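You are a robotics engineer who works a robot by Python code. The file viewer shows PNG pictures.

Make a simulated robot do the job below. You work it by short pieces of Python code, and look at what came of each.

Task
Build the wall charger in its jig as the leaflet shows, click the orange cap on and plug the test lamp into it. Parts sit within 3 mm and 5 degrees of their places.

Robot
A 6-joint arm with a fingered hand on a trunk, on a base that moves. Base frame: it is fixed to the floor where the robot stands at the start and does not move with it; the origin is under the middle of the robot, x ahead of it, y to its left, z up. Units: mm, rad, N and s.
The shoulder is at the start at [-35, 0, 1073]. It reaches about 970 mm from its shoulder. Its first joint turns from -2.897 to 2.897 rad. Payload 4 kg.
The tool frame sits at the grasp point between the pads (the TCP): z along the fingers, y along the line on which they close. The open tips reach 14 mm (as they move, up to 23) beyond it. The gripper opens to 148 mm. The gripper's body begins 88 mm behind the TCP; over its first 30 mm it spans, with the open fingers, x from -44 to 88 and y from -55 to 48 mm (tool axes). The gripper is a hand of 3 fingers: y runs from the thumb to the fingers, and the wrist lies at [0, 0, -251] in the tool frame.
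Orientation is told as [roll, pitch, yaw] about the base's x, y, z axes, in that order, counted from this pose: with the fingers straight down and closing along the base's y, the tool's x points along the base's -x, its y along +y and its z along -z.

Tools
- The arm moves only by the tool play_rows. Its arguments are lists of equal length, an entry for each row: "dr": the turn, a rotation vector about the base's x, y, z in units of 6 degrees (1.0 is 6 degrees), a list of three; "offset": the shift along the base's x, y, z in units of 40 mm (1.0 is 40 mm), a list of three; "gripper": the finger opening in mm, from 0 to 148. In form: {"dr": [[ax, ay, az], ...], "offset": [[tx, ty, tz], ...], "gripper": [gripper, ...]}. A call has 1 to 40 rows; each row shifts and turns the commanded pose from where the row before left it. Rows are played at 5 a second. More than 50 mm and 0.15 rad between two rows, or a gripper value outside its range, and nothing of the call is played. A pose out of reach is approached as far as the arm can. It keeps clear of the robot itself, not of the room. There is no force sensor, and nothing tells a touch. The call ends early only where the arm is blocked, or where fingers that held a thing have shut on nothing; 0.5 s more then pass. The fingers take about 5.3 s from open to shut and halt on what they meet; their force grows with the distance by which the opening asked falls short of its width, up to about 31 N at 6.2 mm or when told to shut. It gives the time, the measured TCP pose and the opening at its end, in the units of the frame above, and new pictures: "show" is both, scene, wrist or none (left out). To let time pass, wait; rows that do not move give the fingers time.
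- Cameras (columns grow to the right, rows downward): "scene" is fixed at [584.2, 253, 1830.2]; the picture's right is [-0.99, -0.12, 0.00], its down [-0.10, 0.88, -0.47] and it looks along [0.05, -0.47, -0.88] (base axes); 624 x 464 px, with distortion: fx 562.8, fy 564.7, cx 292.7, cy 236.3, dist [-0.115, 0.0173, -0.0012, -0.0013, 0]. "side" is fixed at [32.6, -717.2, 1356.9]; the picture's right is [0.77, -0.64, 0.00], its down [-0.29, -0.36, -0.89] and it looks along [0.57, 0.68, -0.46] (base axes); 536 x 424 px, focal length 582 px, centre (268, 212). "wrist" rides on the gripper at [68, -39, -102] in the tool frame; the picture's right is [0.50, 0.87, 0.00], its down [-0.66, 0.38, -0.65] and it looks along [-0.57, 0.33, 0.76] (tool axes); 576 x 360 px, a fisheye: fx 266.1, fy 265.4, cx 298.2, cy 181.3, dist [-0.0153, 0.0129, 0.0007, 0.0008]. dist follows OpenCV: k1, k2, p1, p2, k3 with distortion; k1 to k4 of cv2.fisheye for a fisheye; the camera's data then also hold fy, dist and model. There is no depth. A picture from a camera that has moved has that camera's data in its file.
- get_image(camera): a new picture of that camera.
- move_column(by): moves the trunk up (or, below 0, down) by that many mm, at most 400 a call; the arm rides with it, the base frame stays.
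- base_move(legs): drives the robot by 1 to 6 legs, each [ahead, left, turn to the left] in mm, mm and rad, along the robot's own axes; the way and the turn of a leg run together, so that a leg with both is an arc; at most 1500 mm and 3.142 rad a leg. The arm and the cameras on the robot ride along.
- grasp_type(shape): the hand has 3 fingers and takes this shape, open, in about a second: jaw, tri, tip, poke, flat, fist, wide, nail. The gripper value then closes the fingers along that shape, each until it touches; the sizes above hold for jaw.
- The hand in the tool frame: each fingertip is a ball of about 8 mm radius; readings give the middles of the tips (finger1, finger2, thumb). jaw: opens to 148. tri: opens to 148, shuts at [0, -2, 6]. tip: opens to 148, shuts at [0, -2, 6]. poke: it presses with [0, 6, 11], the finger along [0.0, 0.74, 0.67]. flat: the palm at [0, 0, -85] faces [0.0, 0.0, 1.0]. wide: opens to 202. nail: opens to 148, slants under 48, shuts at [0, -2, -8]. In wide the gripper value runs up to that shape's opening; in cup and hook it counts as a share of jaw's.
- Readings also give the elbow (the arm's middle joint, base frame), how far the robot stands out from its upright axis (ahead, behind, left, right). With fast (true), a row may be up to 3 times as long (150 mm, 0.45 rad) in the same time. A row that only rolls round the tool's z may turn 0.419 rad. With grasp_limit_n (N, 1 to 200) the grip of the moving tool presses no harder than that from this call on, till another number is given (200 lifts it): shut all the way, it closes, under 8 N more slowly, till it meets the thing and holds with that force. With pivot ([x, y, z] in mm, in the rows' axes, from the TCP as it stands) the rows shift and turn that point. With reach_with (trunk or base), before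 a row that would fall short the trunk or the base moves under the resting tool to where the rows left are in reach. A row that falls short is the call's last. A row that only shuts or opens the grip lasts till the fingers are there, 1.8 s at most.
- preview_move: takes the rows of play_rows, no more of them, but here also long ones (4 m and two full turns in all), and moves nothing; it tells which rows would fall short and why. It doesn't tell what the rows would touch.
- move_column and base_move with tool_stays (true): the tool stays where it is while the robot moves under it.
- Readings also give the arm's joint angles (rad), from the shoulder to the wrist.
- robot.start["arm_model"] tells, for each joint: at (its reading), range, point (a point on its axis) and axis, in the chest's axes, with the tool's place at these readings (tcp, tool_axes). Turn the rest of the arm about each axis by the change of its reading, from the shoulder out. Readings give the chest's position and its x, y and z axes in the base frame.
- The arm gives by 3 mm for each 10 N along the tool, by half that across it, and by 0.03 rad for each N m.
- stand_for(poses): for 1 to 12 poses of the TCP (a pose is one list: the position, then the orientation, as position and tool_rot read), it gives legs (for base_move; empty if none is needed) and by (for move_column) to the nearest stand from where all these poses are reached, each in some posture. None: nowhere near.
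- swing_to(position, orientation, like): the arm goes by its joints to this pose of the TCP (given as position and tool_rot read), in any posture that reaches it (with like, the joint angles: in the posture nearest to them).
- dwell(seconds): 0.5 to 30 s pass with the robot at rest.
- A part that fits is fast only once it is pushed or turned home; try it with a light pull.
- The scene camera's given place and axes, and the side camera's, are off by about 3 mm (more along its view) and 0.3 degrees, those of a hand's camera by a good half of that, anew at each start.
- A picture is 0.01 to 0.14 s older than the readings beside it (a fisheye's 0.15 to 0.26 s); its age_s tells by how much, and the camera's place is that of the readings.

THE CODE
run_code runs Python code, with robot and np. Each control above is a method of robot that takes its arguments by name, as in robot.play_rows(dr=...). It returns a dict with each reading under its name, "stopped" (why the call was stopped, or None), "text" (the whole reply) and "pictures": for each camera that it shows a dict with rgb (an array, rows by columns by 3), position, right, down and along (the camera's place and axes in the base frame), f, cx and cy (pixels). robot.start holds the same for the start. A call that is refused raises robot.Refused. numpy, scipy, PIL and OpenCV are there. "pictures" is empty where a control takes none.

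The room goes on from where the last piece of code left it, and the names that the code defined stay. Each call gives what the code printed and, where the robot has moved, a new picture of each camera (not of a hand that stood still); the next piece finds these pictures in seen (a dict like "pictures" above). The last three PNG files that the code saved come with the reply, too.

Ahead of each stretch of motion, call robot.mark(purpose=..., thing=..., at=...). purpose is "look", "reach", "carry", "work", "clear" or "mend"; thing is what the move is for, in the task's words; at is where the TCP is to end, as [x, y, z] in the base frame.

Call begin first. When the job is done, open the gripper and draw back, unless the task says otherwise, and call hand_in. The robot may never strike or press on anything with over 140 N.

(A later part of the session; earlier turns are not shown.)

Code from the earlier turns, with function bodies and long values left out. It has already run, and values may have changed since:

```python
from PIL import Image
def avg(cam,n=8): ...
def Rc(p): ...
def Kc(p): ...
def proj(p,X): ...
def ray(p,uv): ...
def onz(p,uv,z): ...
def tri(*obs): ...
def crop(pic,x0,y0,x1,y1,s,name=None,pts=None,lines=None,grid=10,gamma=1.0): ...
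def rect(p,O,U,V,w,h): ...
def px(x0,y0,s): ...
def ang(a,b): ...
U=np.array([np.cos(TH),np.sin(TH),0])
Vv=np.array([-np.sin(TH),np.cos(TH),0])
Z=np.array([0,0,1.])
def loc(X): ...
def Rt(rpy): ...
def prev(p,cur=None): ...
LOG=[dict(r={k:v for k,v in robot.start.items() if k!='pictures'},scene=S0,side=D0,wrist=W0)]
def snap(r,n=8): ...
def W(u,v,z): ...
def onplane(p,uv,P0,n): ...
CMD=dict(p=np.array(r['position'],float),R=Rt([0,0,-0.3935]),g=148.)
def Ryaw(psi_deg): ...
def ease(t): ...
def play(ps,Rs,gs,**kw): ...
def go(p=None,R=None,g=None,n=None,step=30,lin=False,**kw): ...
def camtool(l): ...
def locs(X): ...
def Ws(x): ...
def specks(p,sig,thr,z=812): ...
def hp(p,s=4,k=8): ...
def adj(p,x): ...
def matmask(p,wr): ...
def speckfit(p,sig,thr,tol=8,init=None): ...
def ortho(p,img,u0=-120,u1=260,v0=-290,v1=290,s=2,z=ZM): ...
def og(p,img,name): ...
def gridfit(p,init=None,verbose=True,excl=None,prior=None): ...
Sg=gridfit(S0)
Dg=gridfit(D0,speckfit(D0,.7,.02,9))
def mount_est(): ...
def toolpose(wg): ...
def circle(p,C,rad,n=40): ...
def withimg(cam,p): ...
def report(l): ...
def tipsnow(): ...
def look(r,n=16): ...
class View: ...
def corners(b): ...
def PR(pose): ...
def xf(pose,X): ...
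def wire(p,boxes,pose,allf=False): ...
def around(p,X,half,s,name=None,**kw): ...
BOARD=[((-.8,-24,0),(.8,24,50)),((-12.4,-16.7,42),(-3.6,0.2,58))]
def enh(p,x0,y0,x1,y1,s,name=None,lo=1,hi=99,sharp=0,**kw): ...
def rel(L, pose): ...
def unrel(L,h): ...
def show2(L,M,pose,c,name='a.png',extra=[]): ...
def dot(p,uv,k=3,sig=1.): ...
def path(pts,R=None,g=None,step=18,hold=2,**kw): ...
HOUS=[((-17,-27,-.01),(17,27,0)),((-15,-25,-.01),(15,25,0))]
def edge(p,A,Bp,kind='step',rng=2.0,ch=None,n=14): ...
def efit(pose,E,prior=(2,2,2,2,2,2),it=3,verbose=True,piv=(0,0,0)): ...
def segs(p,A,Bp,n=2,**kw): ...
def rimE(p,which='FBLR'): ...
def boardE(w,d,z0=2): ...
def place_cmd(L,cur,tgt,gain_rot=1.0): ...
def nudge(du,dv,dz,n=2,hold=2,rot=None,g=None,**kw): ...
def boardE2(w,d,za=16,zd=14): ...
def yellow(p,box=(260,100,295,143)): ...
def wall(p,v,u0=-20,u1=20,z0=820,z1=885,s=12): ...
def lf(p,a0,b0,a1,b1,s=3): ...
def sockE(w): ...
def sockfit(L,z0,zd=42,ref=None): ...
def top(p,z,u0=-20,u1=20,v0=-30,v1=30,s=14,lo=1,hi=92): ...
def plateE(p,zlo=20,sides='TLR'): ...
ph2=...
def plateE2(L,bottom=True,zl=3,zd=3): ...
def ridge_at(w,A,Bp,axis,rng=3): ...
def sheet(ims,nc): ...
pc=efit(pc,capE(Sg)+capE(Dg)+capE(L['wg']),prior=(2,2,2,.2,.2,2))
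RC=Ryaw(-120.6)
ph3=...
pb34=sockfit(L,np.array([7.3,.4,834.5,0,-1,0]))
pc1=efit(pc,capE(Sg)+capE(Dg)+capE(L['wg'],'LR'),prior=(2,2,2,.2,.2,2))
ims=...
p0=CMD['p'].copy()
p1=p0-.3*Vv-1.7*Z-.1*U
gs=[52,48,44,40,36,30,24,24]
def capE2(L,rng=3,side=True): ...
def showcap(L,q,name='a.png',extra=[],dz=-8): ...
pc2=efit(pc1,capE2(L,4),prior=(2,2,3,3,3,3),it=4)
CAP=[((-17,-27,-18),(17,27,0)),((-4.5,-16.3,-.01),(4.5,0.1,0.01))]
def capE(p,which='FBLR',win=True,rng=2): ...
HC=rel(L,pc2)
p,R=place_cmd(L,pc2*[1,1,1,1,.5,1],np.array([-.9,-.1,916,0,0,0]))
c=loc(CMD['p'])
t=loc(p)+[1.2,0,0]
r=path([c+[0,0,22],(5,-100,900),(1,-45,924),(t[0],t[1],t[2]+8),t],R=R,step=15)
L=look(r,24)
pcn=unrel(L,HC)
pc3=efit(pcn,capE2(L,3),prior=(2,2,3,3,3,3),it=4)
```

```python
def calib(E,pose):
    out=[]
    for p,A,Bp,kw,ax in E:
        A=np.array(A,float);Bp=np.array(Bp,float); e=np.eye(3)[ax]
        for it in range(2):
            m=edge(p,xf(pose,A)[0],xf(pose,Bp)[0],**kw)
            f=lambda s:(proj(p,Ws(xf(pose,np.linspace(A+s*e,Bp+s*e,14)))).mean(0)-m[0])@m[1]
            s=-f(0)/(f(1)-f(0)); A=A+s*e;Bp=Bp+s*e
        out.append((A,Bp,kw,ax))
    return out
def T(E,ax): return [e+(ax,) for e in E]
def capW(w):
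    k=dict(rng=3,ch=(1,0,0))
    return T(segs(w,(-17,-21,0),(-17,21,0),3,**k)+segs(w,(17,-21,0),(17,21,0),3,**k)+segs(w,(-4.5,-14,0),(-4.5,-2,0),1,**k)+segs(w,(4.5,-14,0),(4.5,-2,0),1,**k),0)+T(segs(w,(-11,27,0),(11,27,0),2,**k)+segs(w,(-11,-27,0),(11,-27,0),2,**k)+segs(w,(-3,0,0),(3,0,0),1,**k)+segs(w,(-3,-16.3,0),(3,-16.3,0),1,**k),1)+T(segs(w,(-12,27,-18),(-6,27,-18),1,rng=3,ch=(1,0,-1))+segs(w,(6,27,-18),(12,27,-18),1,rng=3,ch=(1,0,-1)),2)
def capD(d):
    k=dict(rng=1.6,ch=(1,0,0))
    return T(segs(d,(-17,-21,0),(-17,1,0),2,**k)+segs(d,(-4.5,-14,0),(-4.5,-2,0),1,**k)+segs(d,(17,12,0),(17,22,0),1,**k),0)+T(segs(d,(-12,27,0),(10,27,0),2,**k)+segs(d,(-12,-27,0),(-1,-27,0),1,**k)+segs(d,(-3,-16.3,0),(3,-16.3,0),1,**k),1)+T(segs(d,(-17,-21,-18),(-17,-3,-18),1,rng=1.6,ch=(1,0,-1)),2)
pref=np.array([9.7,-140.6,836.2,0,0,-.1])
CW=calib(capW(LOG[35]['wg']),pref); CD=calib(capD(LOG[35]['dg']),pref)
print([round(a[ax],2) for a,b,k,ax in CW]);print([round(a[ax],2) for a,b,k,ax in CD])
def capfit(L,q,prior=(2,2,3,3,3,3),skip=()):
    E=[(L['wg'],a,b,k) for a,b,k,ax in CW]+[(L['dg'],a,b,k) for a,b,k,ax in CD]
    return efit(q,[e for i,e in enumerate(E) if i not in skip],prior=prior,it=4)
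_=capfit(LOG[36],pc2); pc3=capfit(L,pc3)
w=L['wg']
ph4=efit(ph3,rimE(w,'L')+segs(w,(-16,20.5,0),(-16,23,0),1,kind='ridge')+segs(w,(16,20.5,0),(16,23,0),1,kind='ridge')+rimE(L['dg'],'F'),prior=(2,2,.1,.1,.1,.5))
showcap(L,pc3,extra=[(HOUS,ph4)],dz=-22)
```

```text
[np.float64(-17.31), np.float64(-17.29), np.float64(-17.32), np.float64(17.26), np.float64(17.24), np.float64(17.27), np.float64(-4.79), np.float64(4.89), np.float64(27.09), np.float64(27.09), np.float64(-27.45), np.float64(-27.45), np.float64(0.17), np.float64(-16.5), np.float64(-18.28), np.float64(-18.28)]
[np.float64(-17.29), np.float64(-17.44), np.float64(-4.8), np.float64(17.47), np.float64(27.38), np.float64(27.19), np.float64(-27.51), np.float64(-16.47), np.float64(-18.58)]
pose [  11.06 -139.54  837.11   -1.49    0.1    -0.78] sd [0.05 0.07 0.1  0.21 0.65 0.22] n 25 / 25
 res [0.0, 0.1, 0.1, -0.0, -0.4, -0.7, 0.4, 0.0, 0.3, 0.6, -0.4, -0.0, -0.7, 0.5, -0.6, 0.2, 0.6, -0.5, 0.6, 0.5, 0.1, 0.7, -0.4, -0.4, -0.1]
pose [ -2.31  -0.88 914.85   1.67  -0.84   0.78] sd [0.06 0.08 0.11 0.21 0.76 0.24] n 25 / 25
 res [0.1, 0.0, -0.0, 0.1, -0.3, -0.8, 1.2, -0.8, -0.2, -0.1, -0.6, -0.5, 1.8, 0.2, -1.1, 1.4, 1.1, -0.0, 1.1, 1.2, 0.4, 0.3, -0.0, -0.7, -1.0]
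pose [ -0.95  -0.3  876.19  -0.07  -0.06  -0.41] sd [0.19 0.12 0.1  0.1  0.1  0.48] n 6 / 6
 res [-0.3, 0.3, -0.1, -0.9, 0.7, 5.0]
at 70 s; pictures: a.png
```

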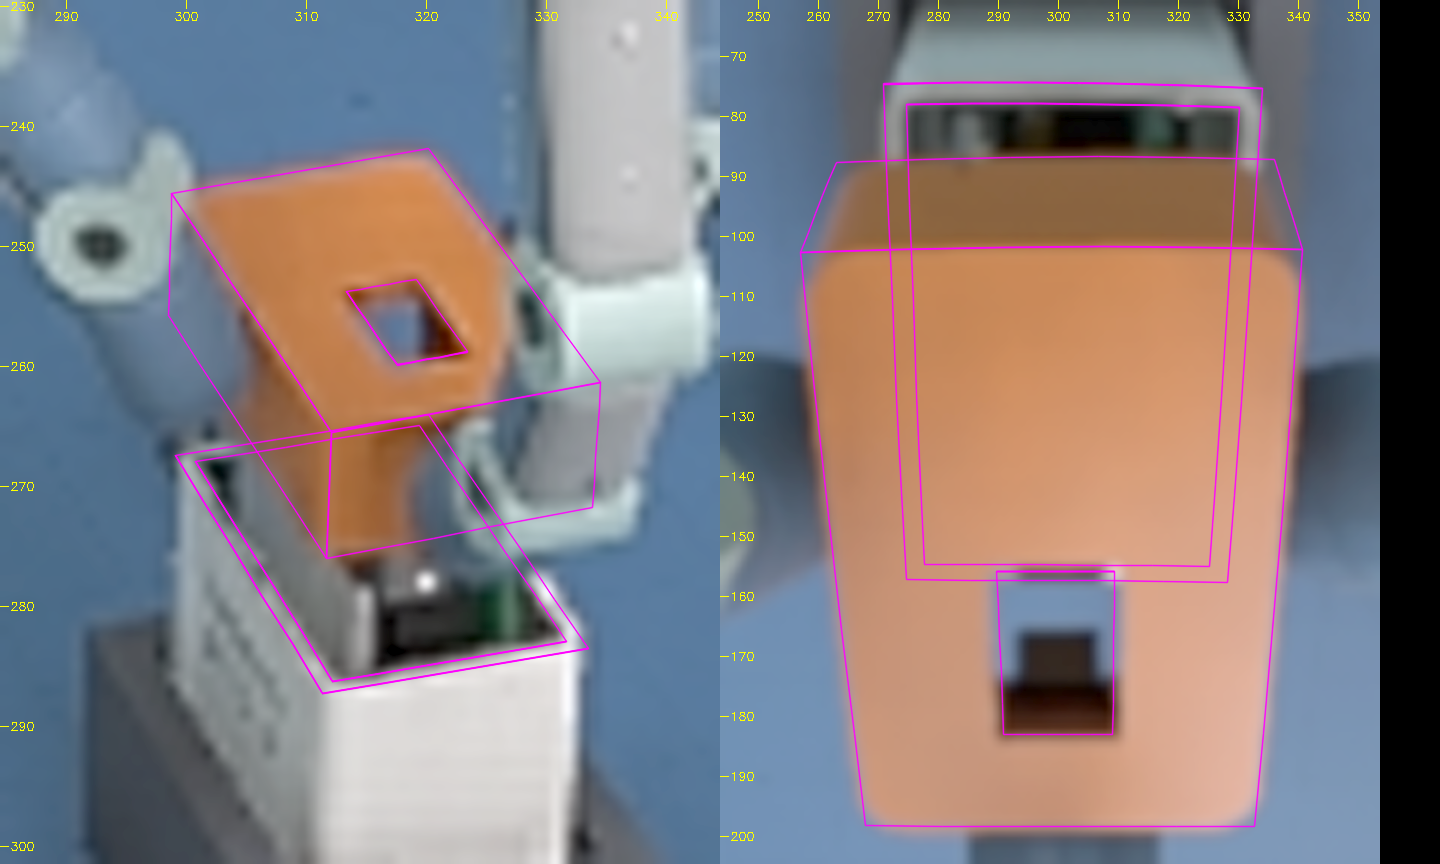

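```python
HC=rel(L,pc3)
p,R=place_cmd(L,pc3*[1,1,1,1,.7,1],np.array([-.9,-.02,902,0,0,-.15]))
r=path([loc(p)+[-.5,-.3,0]],R=R,step=3)
L=look(r,24); pcn=unrel(L,HC); print(pcn)
pc4=capfit(L,pcn); showcap(L,pc4,extra=[(HOUS,ph4)],dz=-16)
```

```text
stopped None t 71.2 cmd [ -1.01  -9.14 899.05] meas [ -2.55  -8.81 899.3 ] rot err deg(u,v,z) [-0.04 -0.05  0.21] gap 40.3 [[22.1, 12.2, 4.5], [-19.5, 12.4, 3.9], [0.1, -26.4, 5.3]]
snap 38
specks 9 median res px 0.28
n 48576 corr 0.62 pos [   1.84   71.25 1002.73] d [-1.01  4.04  2.23] rot deg [-0.03 -0.03  0.21] sd [0.19 0.16 0.12 0.81 0.76 0.35]
tcp(mat) [ -0.33  -6.73 900.92] minus reading [2.23 2.08 1.62] rot [ -0.14   0.85 -30.6 ] 
 tips [[21.4, 6.1, 896.1], [0.4, -29.8, 897.0], [-23.1, 6.8, 896.0]]
 tcp(mat) - cmd [0.68 2.4  1.87]
[  0.16   0.84 903.19  -0.28  -0.24   0.23]
pose [  0.12   0.92 903.16  -0.76   0.01   0.28] sd [0.06 0.07 0.1  0.21 0.69 0.24] n 25 / 25
 res [0.2, 0.2, 0.2, 0.1, -0.4, -0.8, 1.4, -1.1, -0.5, 0.6, -0.8, -0.0, 1.1, -0.0, -0.3, 0.1, 0.6, -0.0, 1.6, 0.4, 0.3, 0.3, -0.5, -0.4, -1.1]
at 71 s; pictures: scene, wrist, side, a.png
```

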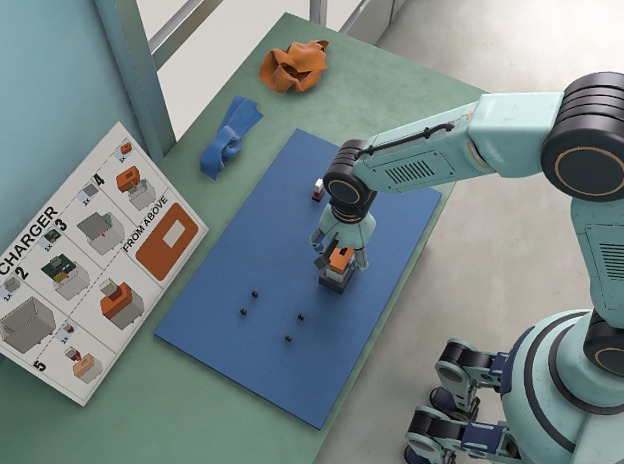

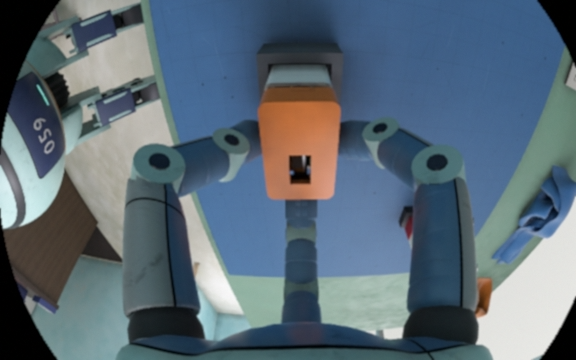

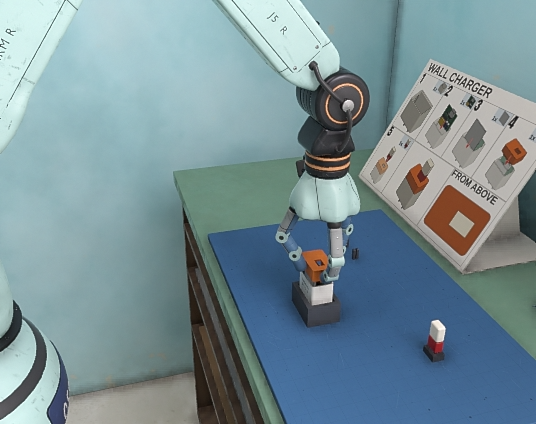

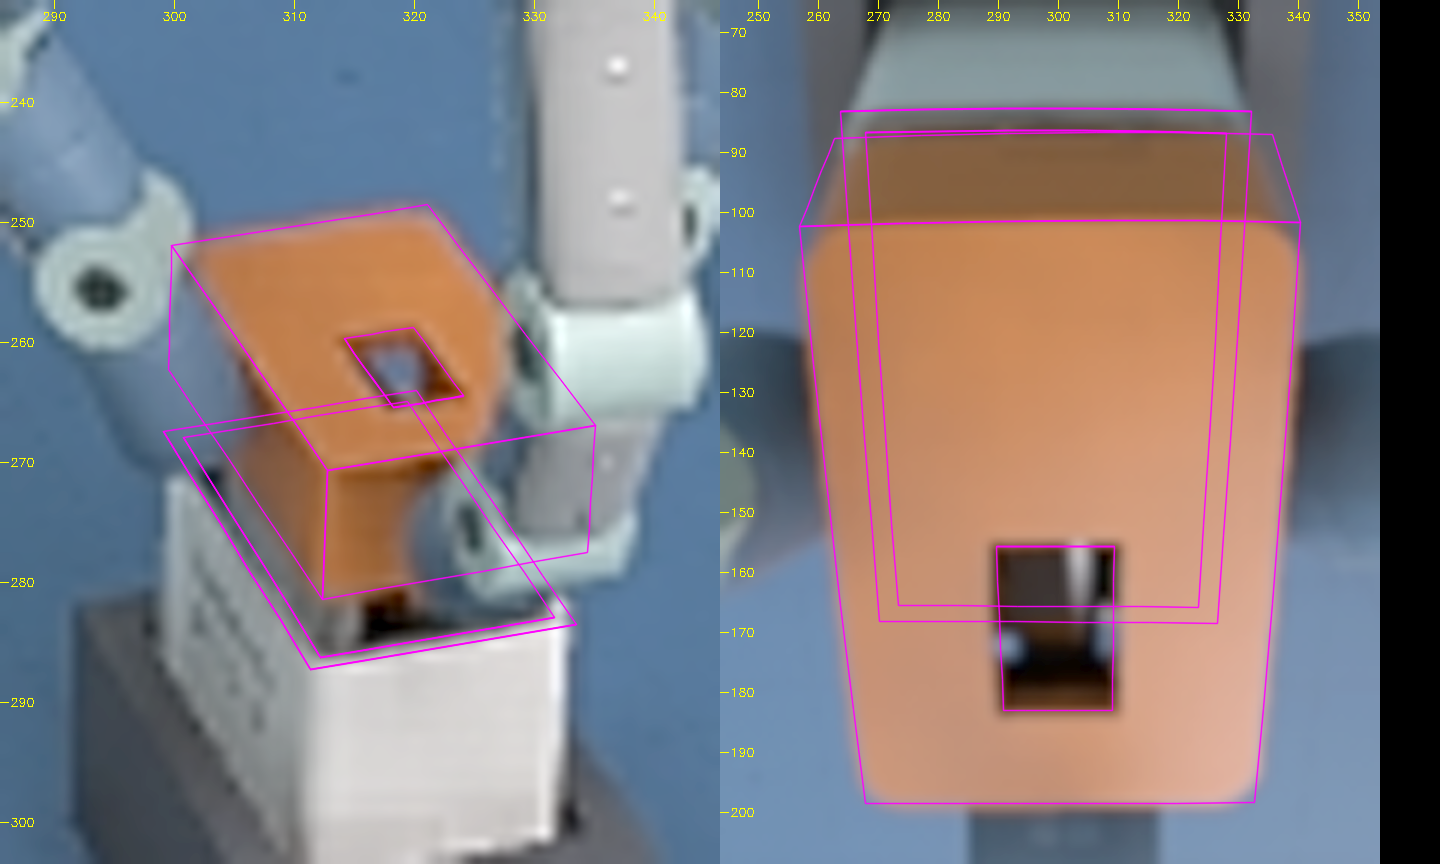

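```python
HC=rel(L,pc4)
r=nudge(-.5,-.4,-2.6,n=2)
L=look(r,24); pcn=unrel(L,HC); print(pcn)
pc4=capfit(L,pcn); showcap(L,pc4,extra=[(HOUS,ph4)],dz=-16)
```

```text
stopped None t 72.1 cmd [ -1.51  -9.54 896.45] meas [ -1.17 -10.83 895.8 ] rot err deg(u,v,z) [-0.04 -0.05  0.21] gap 40.3 [[22.1, 12.2, 4.5], [-19.3, 10.9, 3.7], [0.2, -27.4, 4.1]]
snap 39
specks 9 median res px 0.29
n 49410 corr 0.63 pos [   0.87   70.65 1000.27] d [0.02 3.84 2.67] rot deg [ 0.05 -0.07  0.16] sd [0.18 0.16 0.11 0.79 0.74 0.34]
tcp(mat) [ -1.26  -7.26 898.41] minus reading [-0.09  3.57  2.61] rot [ -0.1    0.85 -30.57] 
 tips [[20.4, 5.6, 893.6], [-1.7, -29.4, 894.7], [-24.8, 6.9, 894.7]]
 tcp(mat) - cmd [0.25 2.28 1.96]
[ -0.82   0.39 900.65  -0.72   0.01   0.31]
pose [ -1.05   0.35 900.79  -0.26  -0.22  -0.38] sd [0.05 0.07 0.1  0.19 0.72 0.23] n 25 / 25
 res [0.0, 0.1, -0.2, -0.1, -0.4, -0.4, 1.2, 0.0, -0.1, -0.1, -0.4, -0.0, 0.7, 0.3, -1.1, 0.5, 1.1, -0.0, -0.1, 1.0, 0.2, 0.3, 0.1, -0.4, -1.2]
at 72 s; pictures: scene, wrist, side, a.png
```

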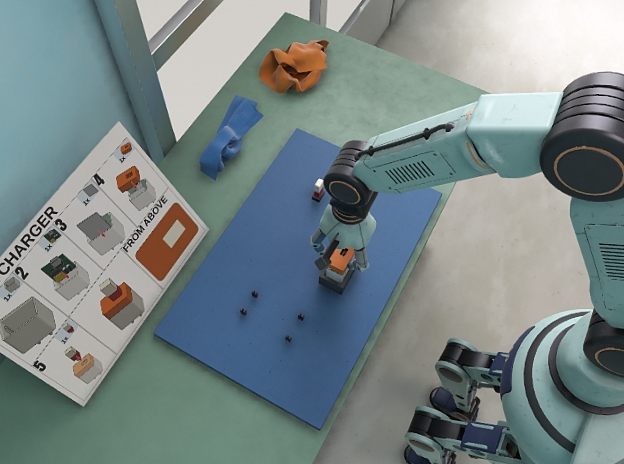

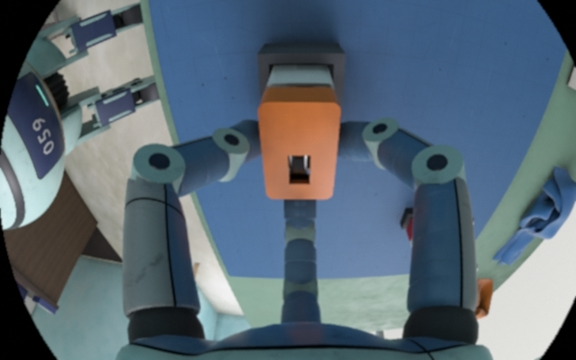

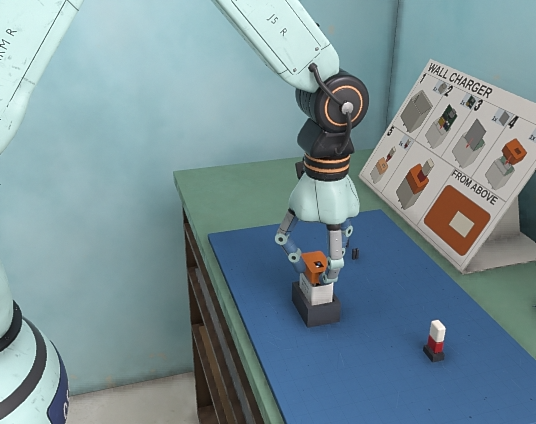

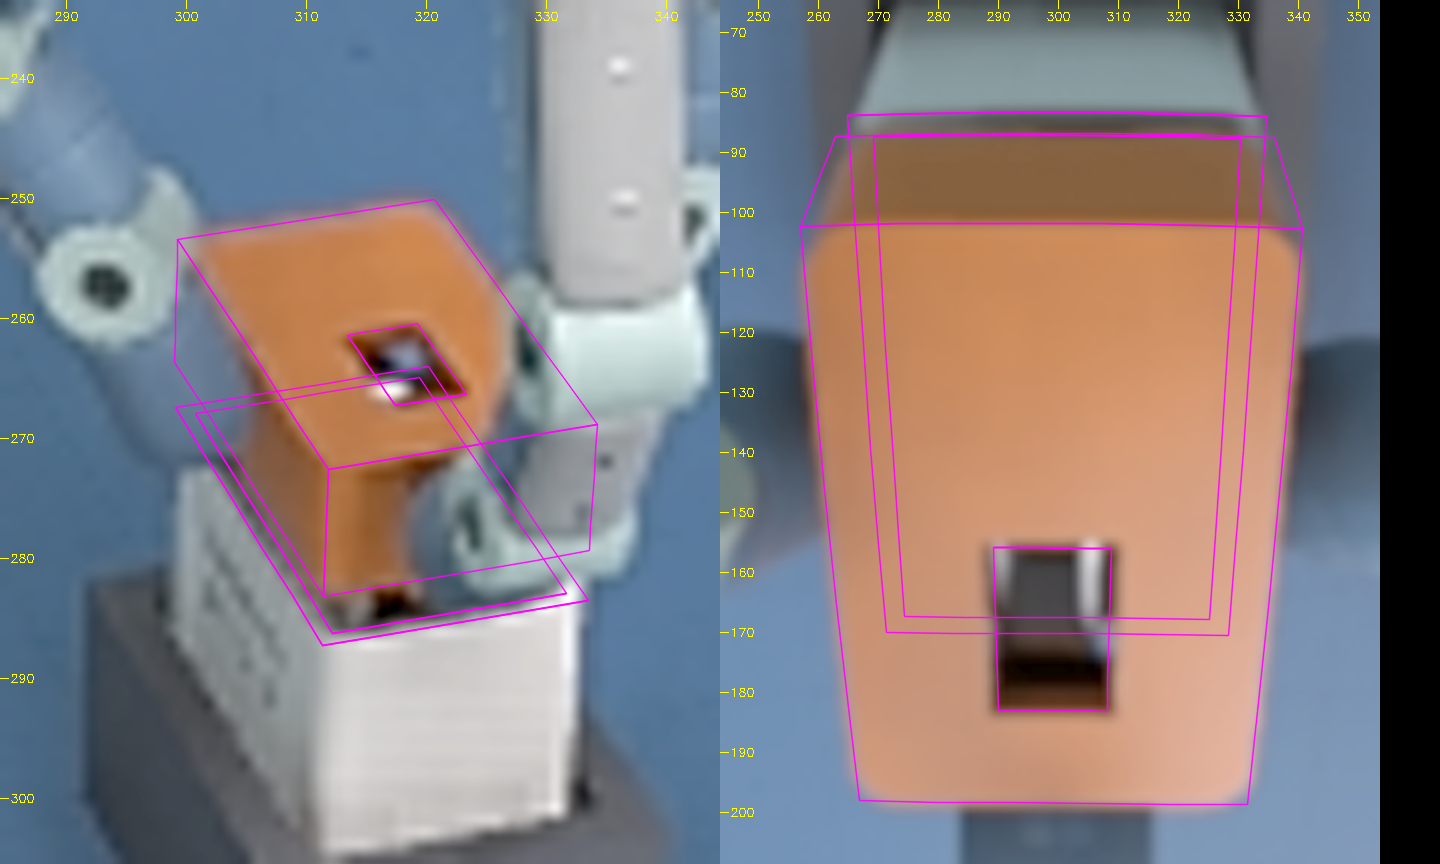

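```python
HC=rel(L,pc4)
robot.mark(purpose='work',thing='orange cap',at=(CMD['p']-10*Z).tolist())
r=nudge(0,-.2,-7,n=5)
L=look(r,24); pcn=unrel(L,HC); print(pcn)
pc5=capfit(L,pcn,skip=(6,7,12,13,18,23)); showcap(L,pc5,extra=[(HOUS,ph4)],dz=-14)
```

```text
stopped None t 73.6 cmd [ -1.51  -9.74 889.45] meas [ -2.41  -9.94 891.4 ] rot err deg(u,v,z) [ 0.06 -0.11  0.21] gap 40.1 [[20.6, 11.5, 3.4], [-19.3, 10.9, 3.7], [0.2, -27.4, 4.1]]
snap 40
specks 10 median res px 0.29
n 51243 corr 0.65 pos [  1.21  70.81 994.75] d [0.6  4.75 2.85] rot deg [-0.14  0.07  0.29] sd [0.16 0.14 0.1  0.72 0.67 0.31]
tcp(mat) [ -0.81  -7.05 892.85] minus reading [1.6  2.89 1.45] rot [ -0.06   0.82 -30.56] 
 tips [[19.5, 4.9, 889.2], [-1.3, -29.2, 889.1], [-24.4, 7.1, 889.1]]
 tcp(mat) - cmd [0.7  2.69 3.39]
[ -0.61   0.56 895.22  -0.23  -0.27  -0.37]
pose [ -0.75   0.32 895.72  -0.09  -0.73  -0.56] sd [0.06 0.09 0.13 0.21 0.74 0.24] n 19 / 19
 res [-0.0, -0.1, 0.3, 0.4, -0.1, -0.5, 0.4, 0.5, 0.3, -0.1, -0.9, -0.5, 0.5, -0.6, 1.1, 0.5, 0.5, -1.0, -0.6]
at 74 s; pictures: scene, wrist, side, a.png
```

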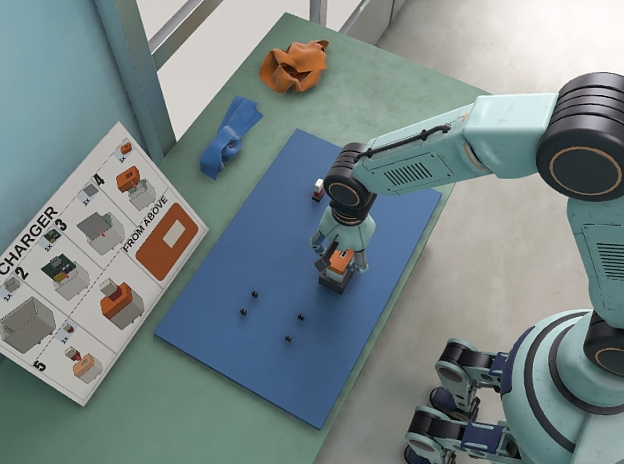

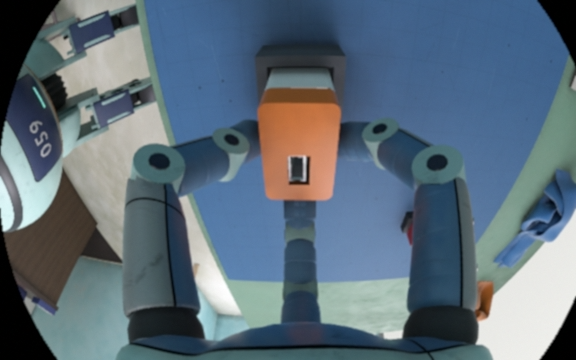

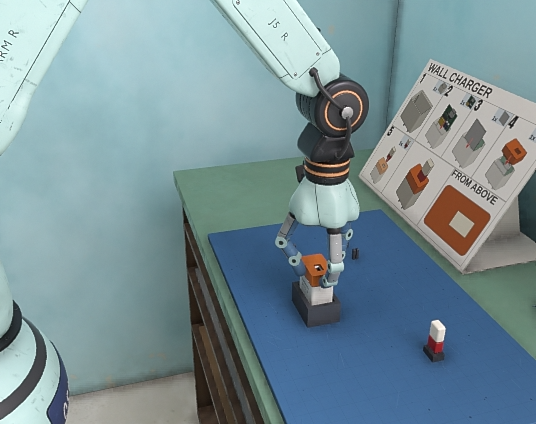

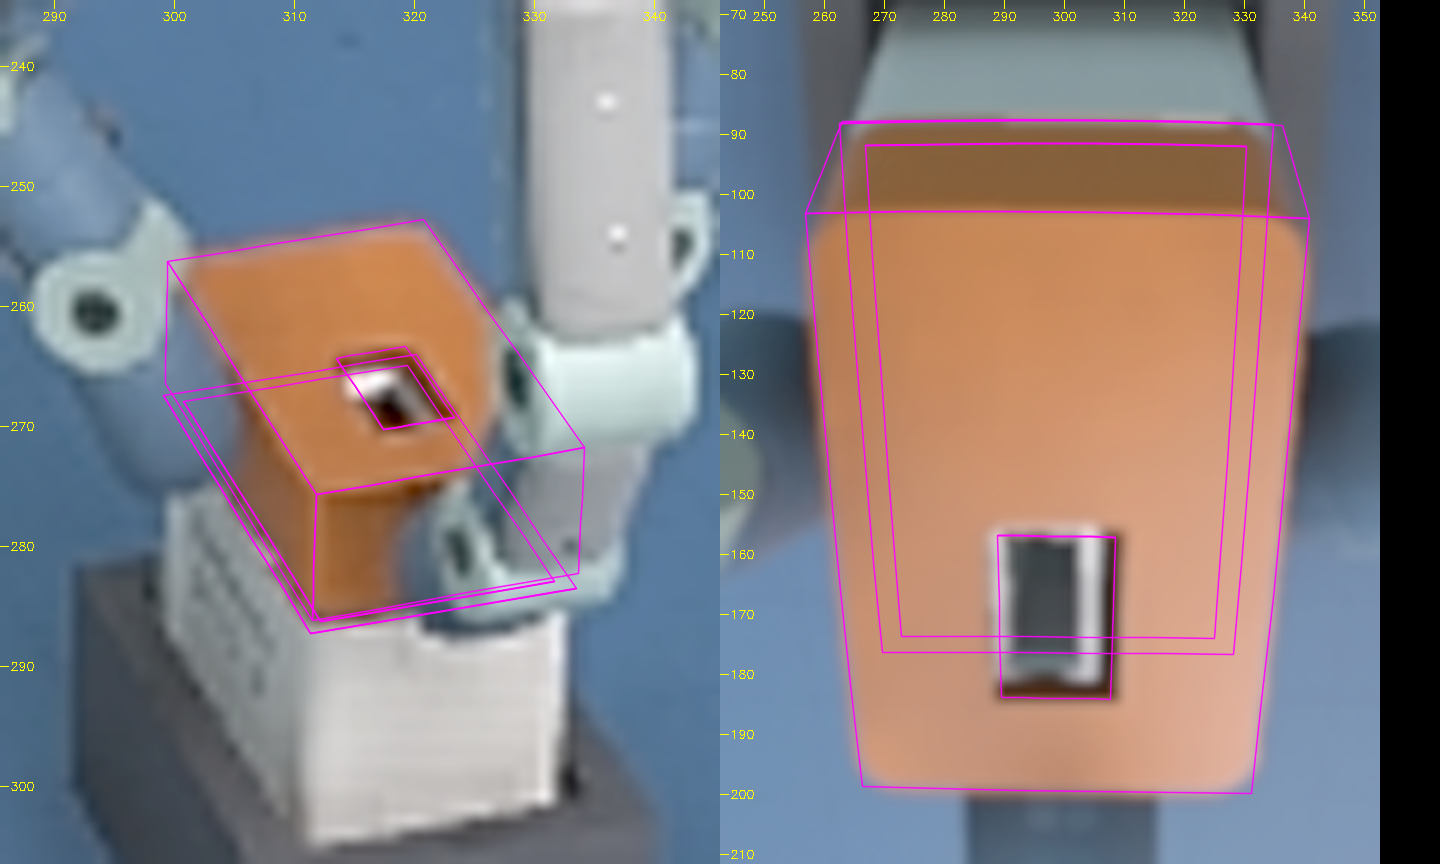

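```python
HC=rel(L,pc5)
r=nudge(-.4,-.3,-4.5,n=4,hold=3)
L=look(r,24); pcn=unrel(L,HC); print(pcn)
pc6=capfit(L,pcn,skip=(6,7,12,13,18,23)); showcap(L,pc6,extra=[(HOUS,ph4)],dz=-14)
```

```text
stopped None t 75.1 cmd [ -1.91 -10.04 884.95] meas [ -1.4   -8.98 887.7 ] rot err deg(u,v,z) [ 0.13 -0.09  0.26] gap 41.8 [[20.6, 11.5, 3.4], [-19.3, 10.9, 3.7], [0.2, -27.4, 4.1]]
snap 41
specks 10 median res px 0.26
n 51602 corr 0.64 pos [  1.4   70.4  992.82] d [0.77 4.11 2.62] rot deg [-0.    0.01  0.28] sd [0.16 0.14 0.1  0.72 0.68 0.31]
tcp(mat) [ -0.54  -7.41 890.88] minus reading [0.86 1.57 3.18] rot [ -0.01   0.75 -30.6 ] 
 tips [[19.8, 4.5, 887.3], [-1.0, -29.6, 887.1], [-24.1, 6.7, 887.1]]
 tcp(mat) - cmd [1.36 2.63 5.93]
[ -0.48  -0.04 893.76  -0.06  -0.81  -0.61]
pose [ -0.44   0.05 894.49   0.02  -0.44  -0.55] sd [0.06 0.1  0.13 0.23 0.76 0.26] n 19 / 19
 res [0.4, 0.0, 0.5, 0.4, -0.4, -0.7, 0.4, 0.9, 0.3, 0.5, -2.1, -1.5, -0.1, -0.0, 0.7, 0.5, 0.5, -1.1, -1.6]
at 75 s; pictures: scene, wrist, side, a.png
```

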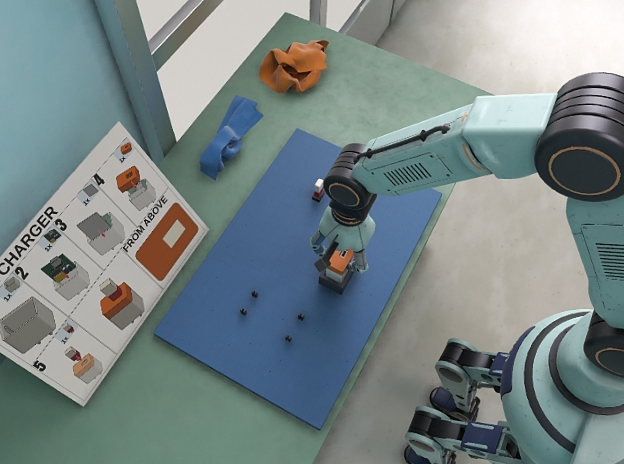

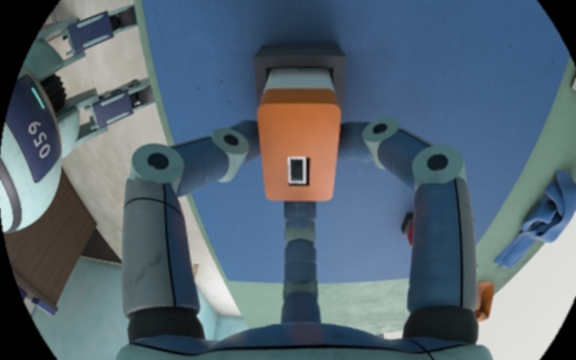

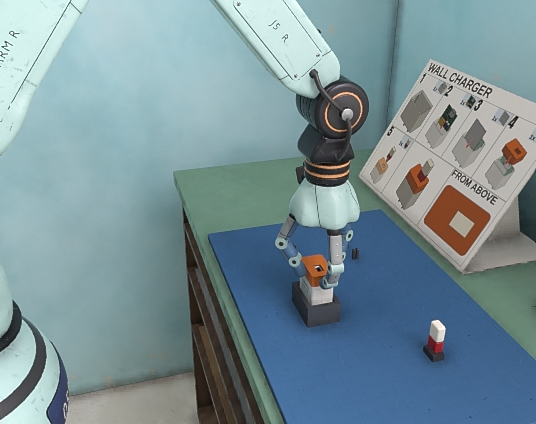

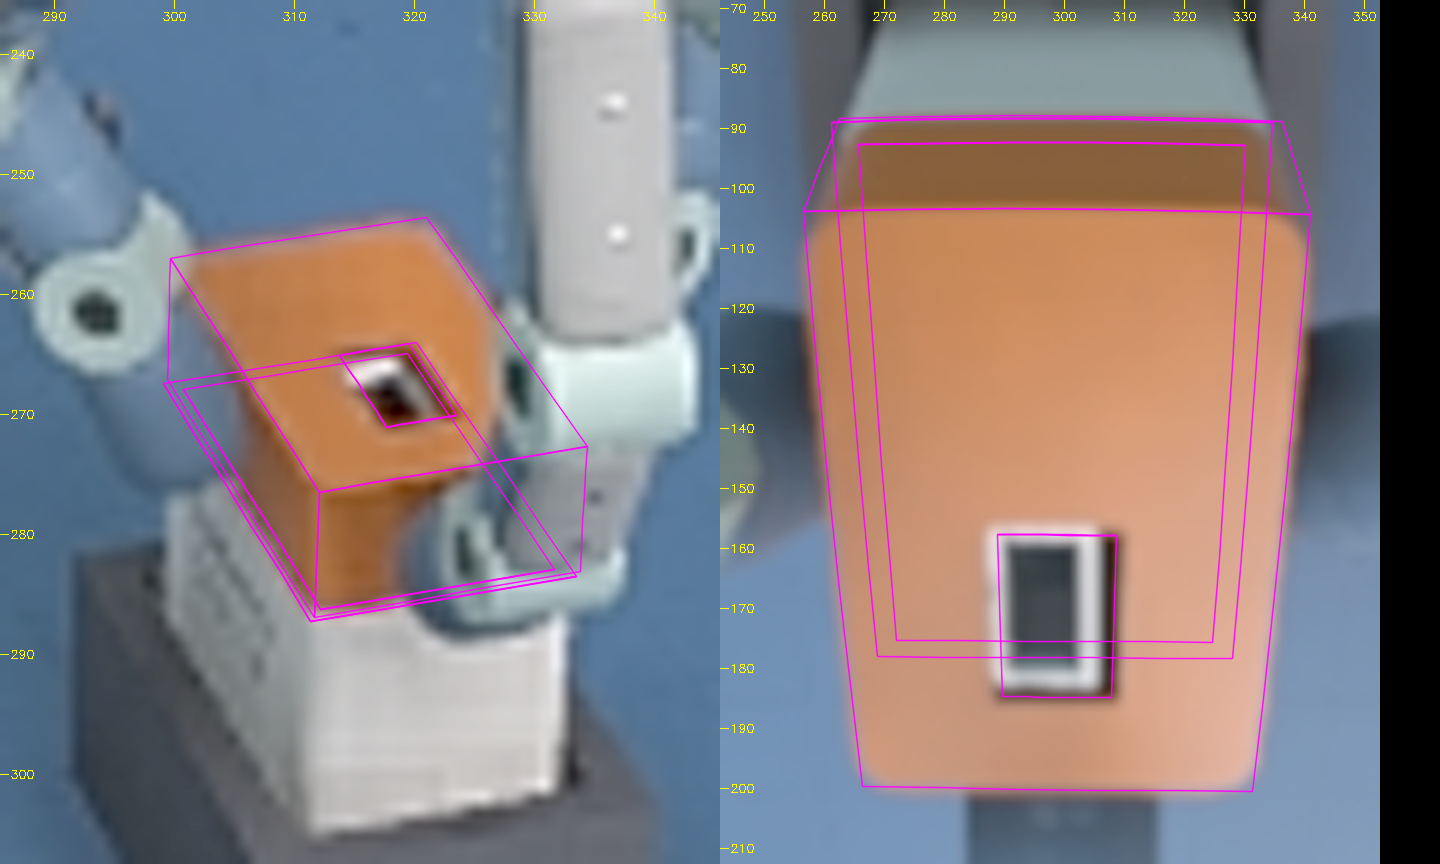

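```python
HC=rel(L,pc6)
r=nudge(0,0,-3.7,n=3,hold=3)
L=look(r,24); pcn=unrel(L,HC); print(pcn)
pc7=capfit(L,pcn,skip=(6,7,12,13,18,23)); showcap(L,pc7,extra=[(HOUS,ph4)],dz=-14)
Image.fromarray(np.hstack([enh(LOG[i]['dg'],294,250,338,310,10,grid=10,gamma=.8) for i in (40,41,42)])).save('b.png')
```

```text
stopped None t 76.4 cmd [ -1.91 -10.04 881.25] meas [ -2.22 -10.4  888.6 ] rot err deg(u,v,z) [ 0.08 -0.4   0.21] gap 42.3 [[22.0, 11.6, 4.4], [-19.3, 10.9, 3.7], [0.8, -25.7, 4.0]]
snap 42
specks 10 median res px 0.27
n 51817 corr 0.63 pos [  0.85  69.8  992.11] d [0.4  4.9  2.41] rot deg [-0.09  0.04  0.28] sd [0.17 0.14 0.1  0.75 0.7  0.33]
tcp(mat) [ -0.87  -7.83 890.04] minus reading [1.35 2.57 1.44] rot [  0.13   0.62 -30.64] 
 tips [[20.3, 5.2, 885.5], [-1.4, -30.0, 886.2], [-22.6, 6.0, 886.3]]
 tcp(mat) - cmd [1.04 2.21 8.79]
[ -0.77  -0.38 893.66   0.12  -0.6   -0.59]
pose [ -0.46  -0.13 894.48  -0.02  -0.47  -0.41] sd [0.06 0.09 0.13 0.23 0.79 0.25] n 19 / 19
 res [0.1, 0.0, 0.3, 0.1, 0.0, -0.9, 0.5, 0.5, -0.0, 0.8, -1.2, -1.2, 0.5, -0.0, 1.1, 0.6, 0.5, -0.5, -1.1]
at 76 s; pictures: scene, wrist, side, a.png, b.png
```

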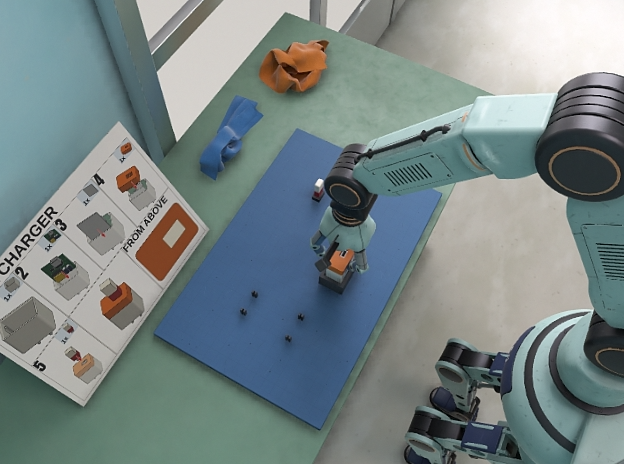

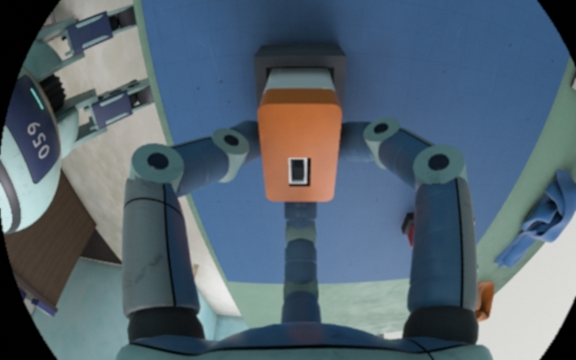

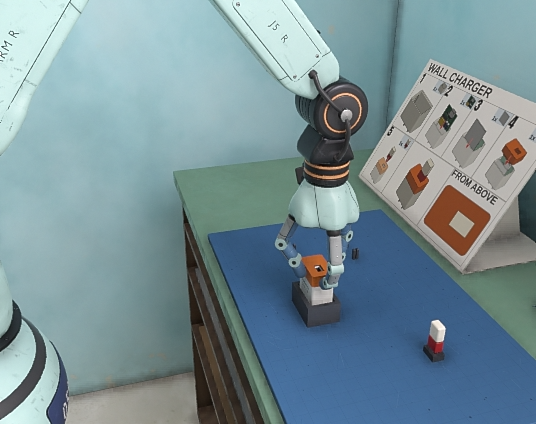

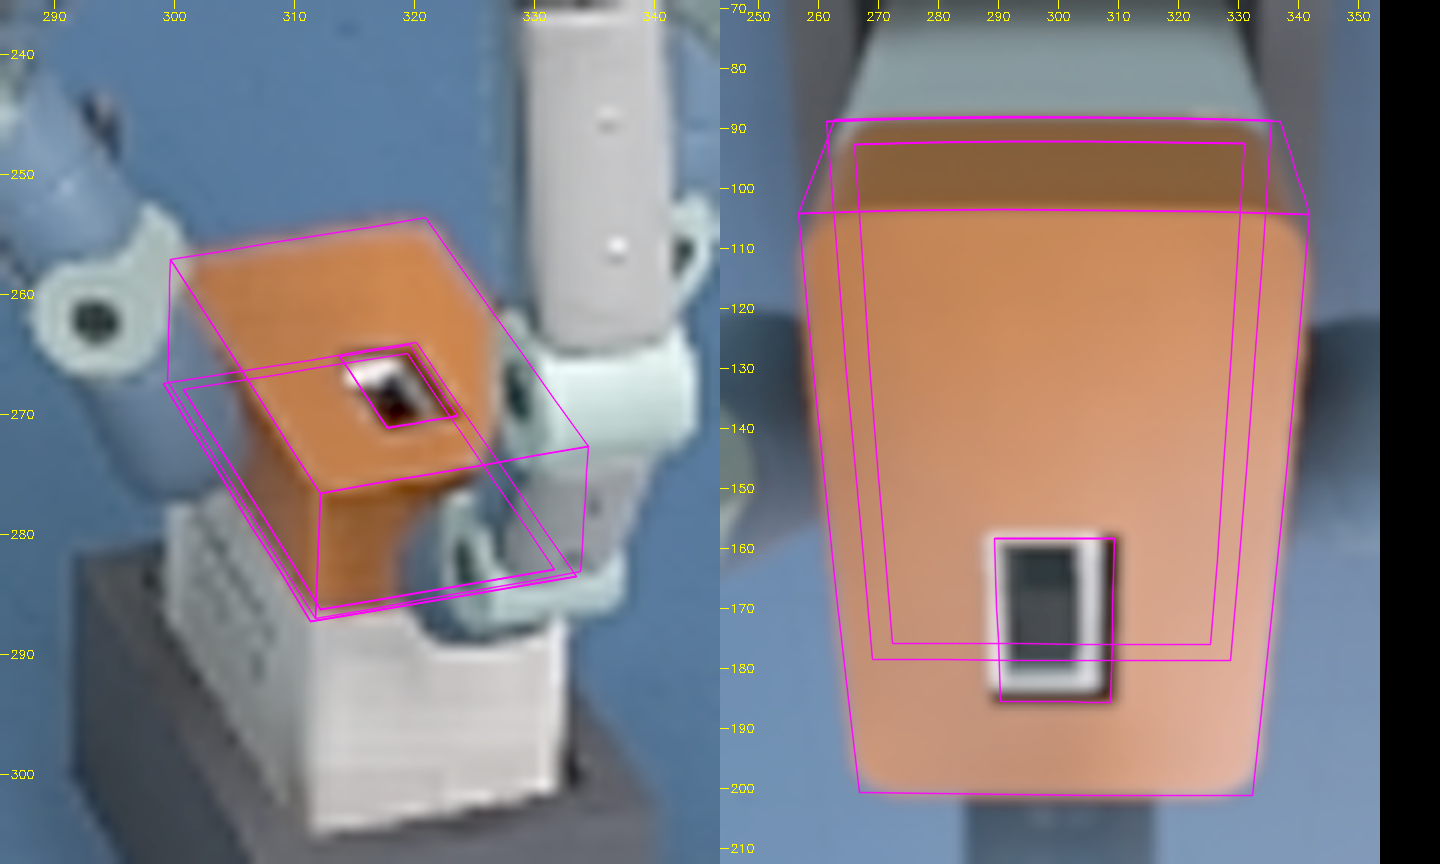

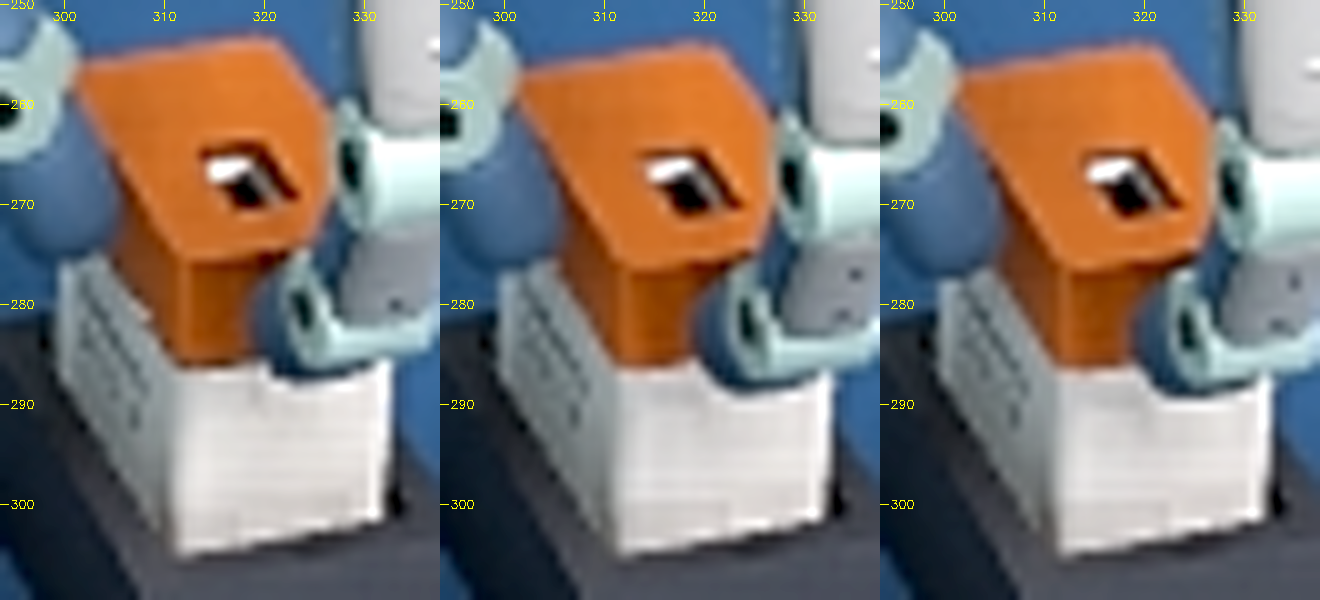

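```python
HC=rel(L,pc7)
r=nudge(.6,.2,12,n=5,hold=2)
L=look(r,24); pcn=unrel(L,HC); print(pcn)
pc8=capfit(L,pcn,skip=(6,7,12,13,18,23)); showcap(L,pc8,extra=[(HOUS,ph4)],dz=-16)
Image.fromarray(np.hstack([enh(LOG[i]['dg'],288,245,344,330,11,grid=10,gamma=.8) for i in (42,43)])).save('b.png')
```

```text
stopped None t 77.9 cmd [ -1.31  -9.84 893.25] meas [ -1.92 -11.36 891.5 ] rot err deg(u,v,z) [-0.06  0.03  0.21] gap 41.2 [[22.0, 11.6, 4.4], [-19.3, 10.9, 3.7], [0.2, -25.7, 5.3]]
snap 43
specks 9 median res px 0.27
n 50951 corr 0.64 pos [  1.46  70.38 995.59] d [0.14 3.92 1.29] rot deg [-0.05 -0.03  0.2 ] sd [0.16 0.14 0.1  0.73 0.68 0.31]
tcp(mat) [ -0.71  -7.58 893.78] minus reading [1.22 3.78 2.28] rot [ -0.13   0.85 -30.59] 
 tips [[20.4, 5.5, 889.1], [-1.2, -29.7, 890.1], [-22.8, 5.7, 888.8]]
 tcp(mat) - cmd [0.6  2.25 0.53]
[ -0.28   0.14 898.19  -0.2   -0.18  -0.36]
pose [ -0.45  -0.01 896.81   0.44  -0.52  -0.48] sd [0.06 0.09 0.12 0.22 0.8  0.23] n 19 / 19
 res [0.1, 0.0, -0.1, 0.1, 0.0, 0.0, 0.6, 0.2, 0.4, 0.8, -1.2, -1.6, 0.6, -0.6, 0.6, 0.5, 0.4, 0.1, -1.1]
at 78 s; pictures: scene, wrist, side, a.png, b.png
```

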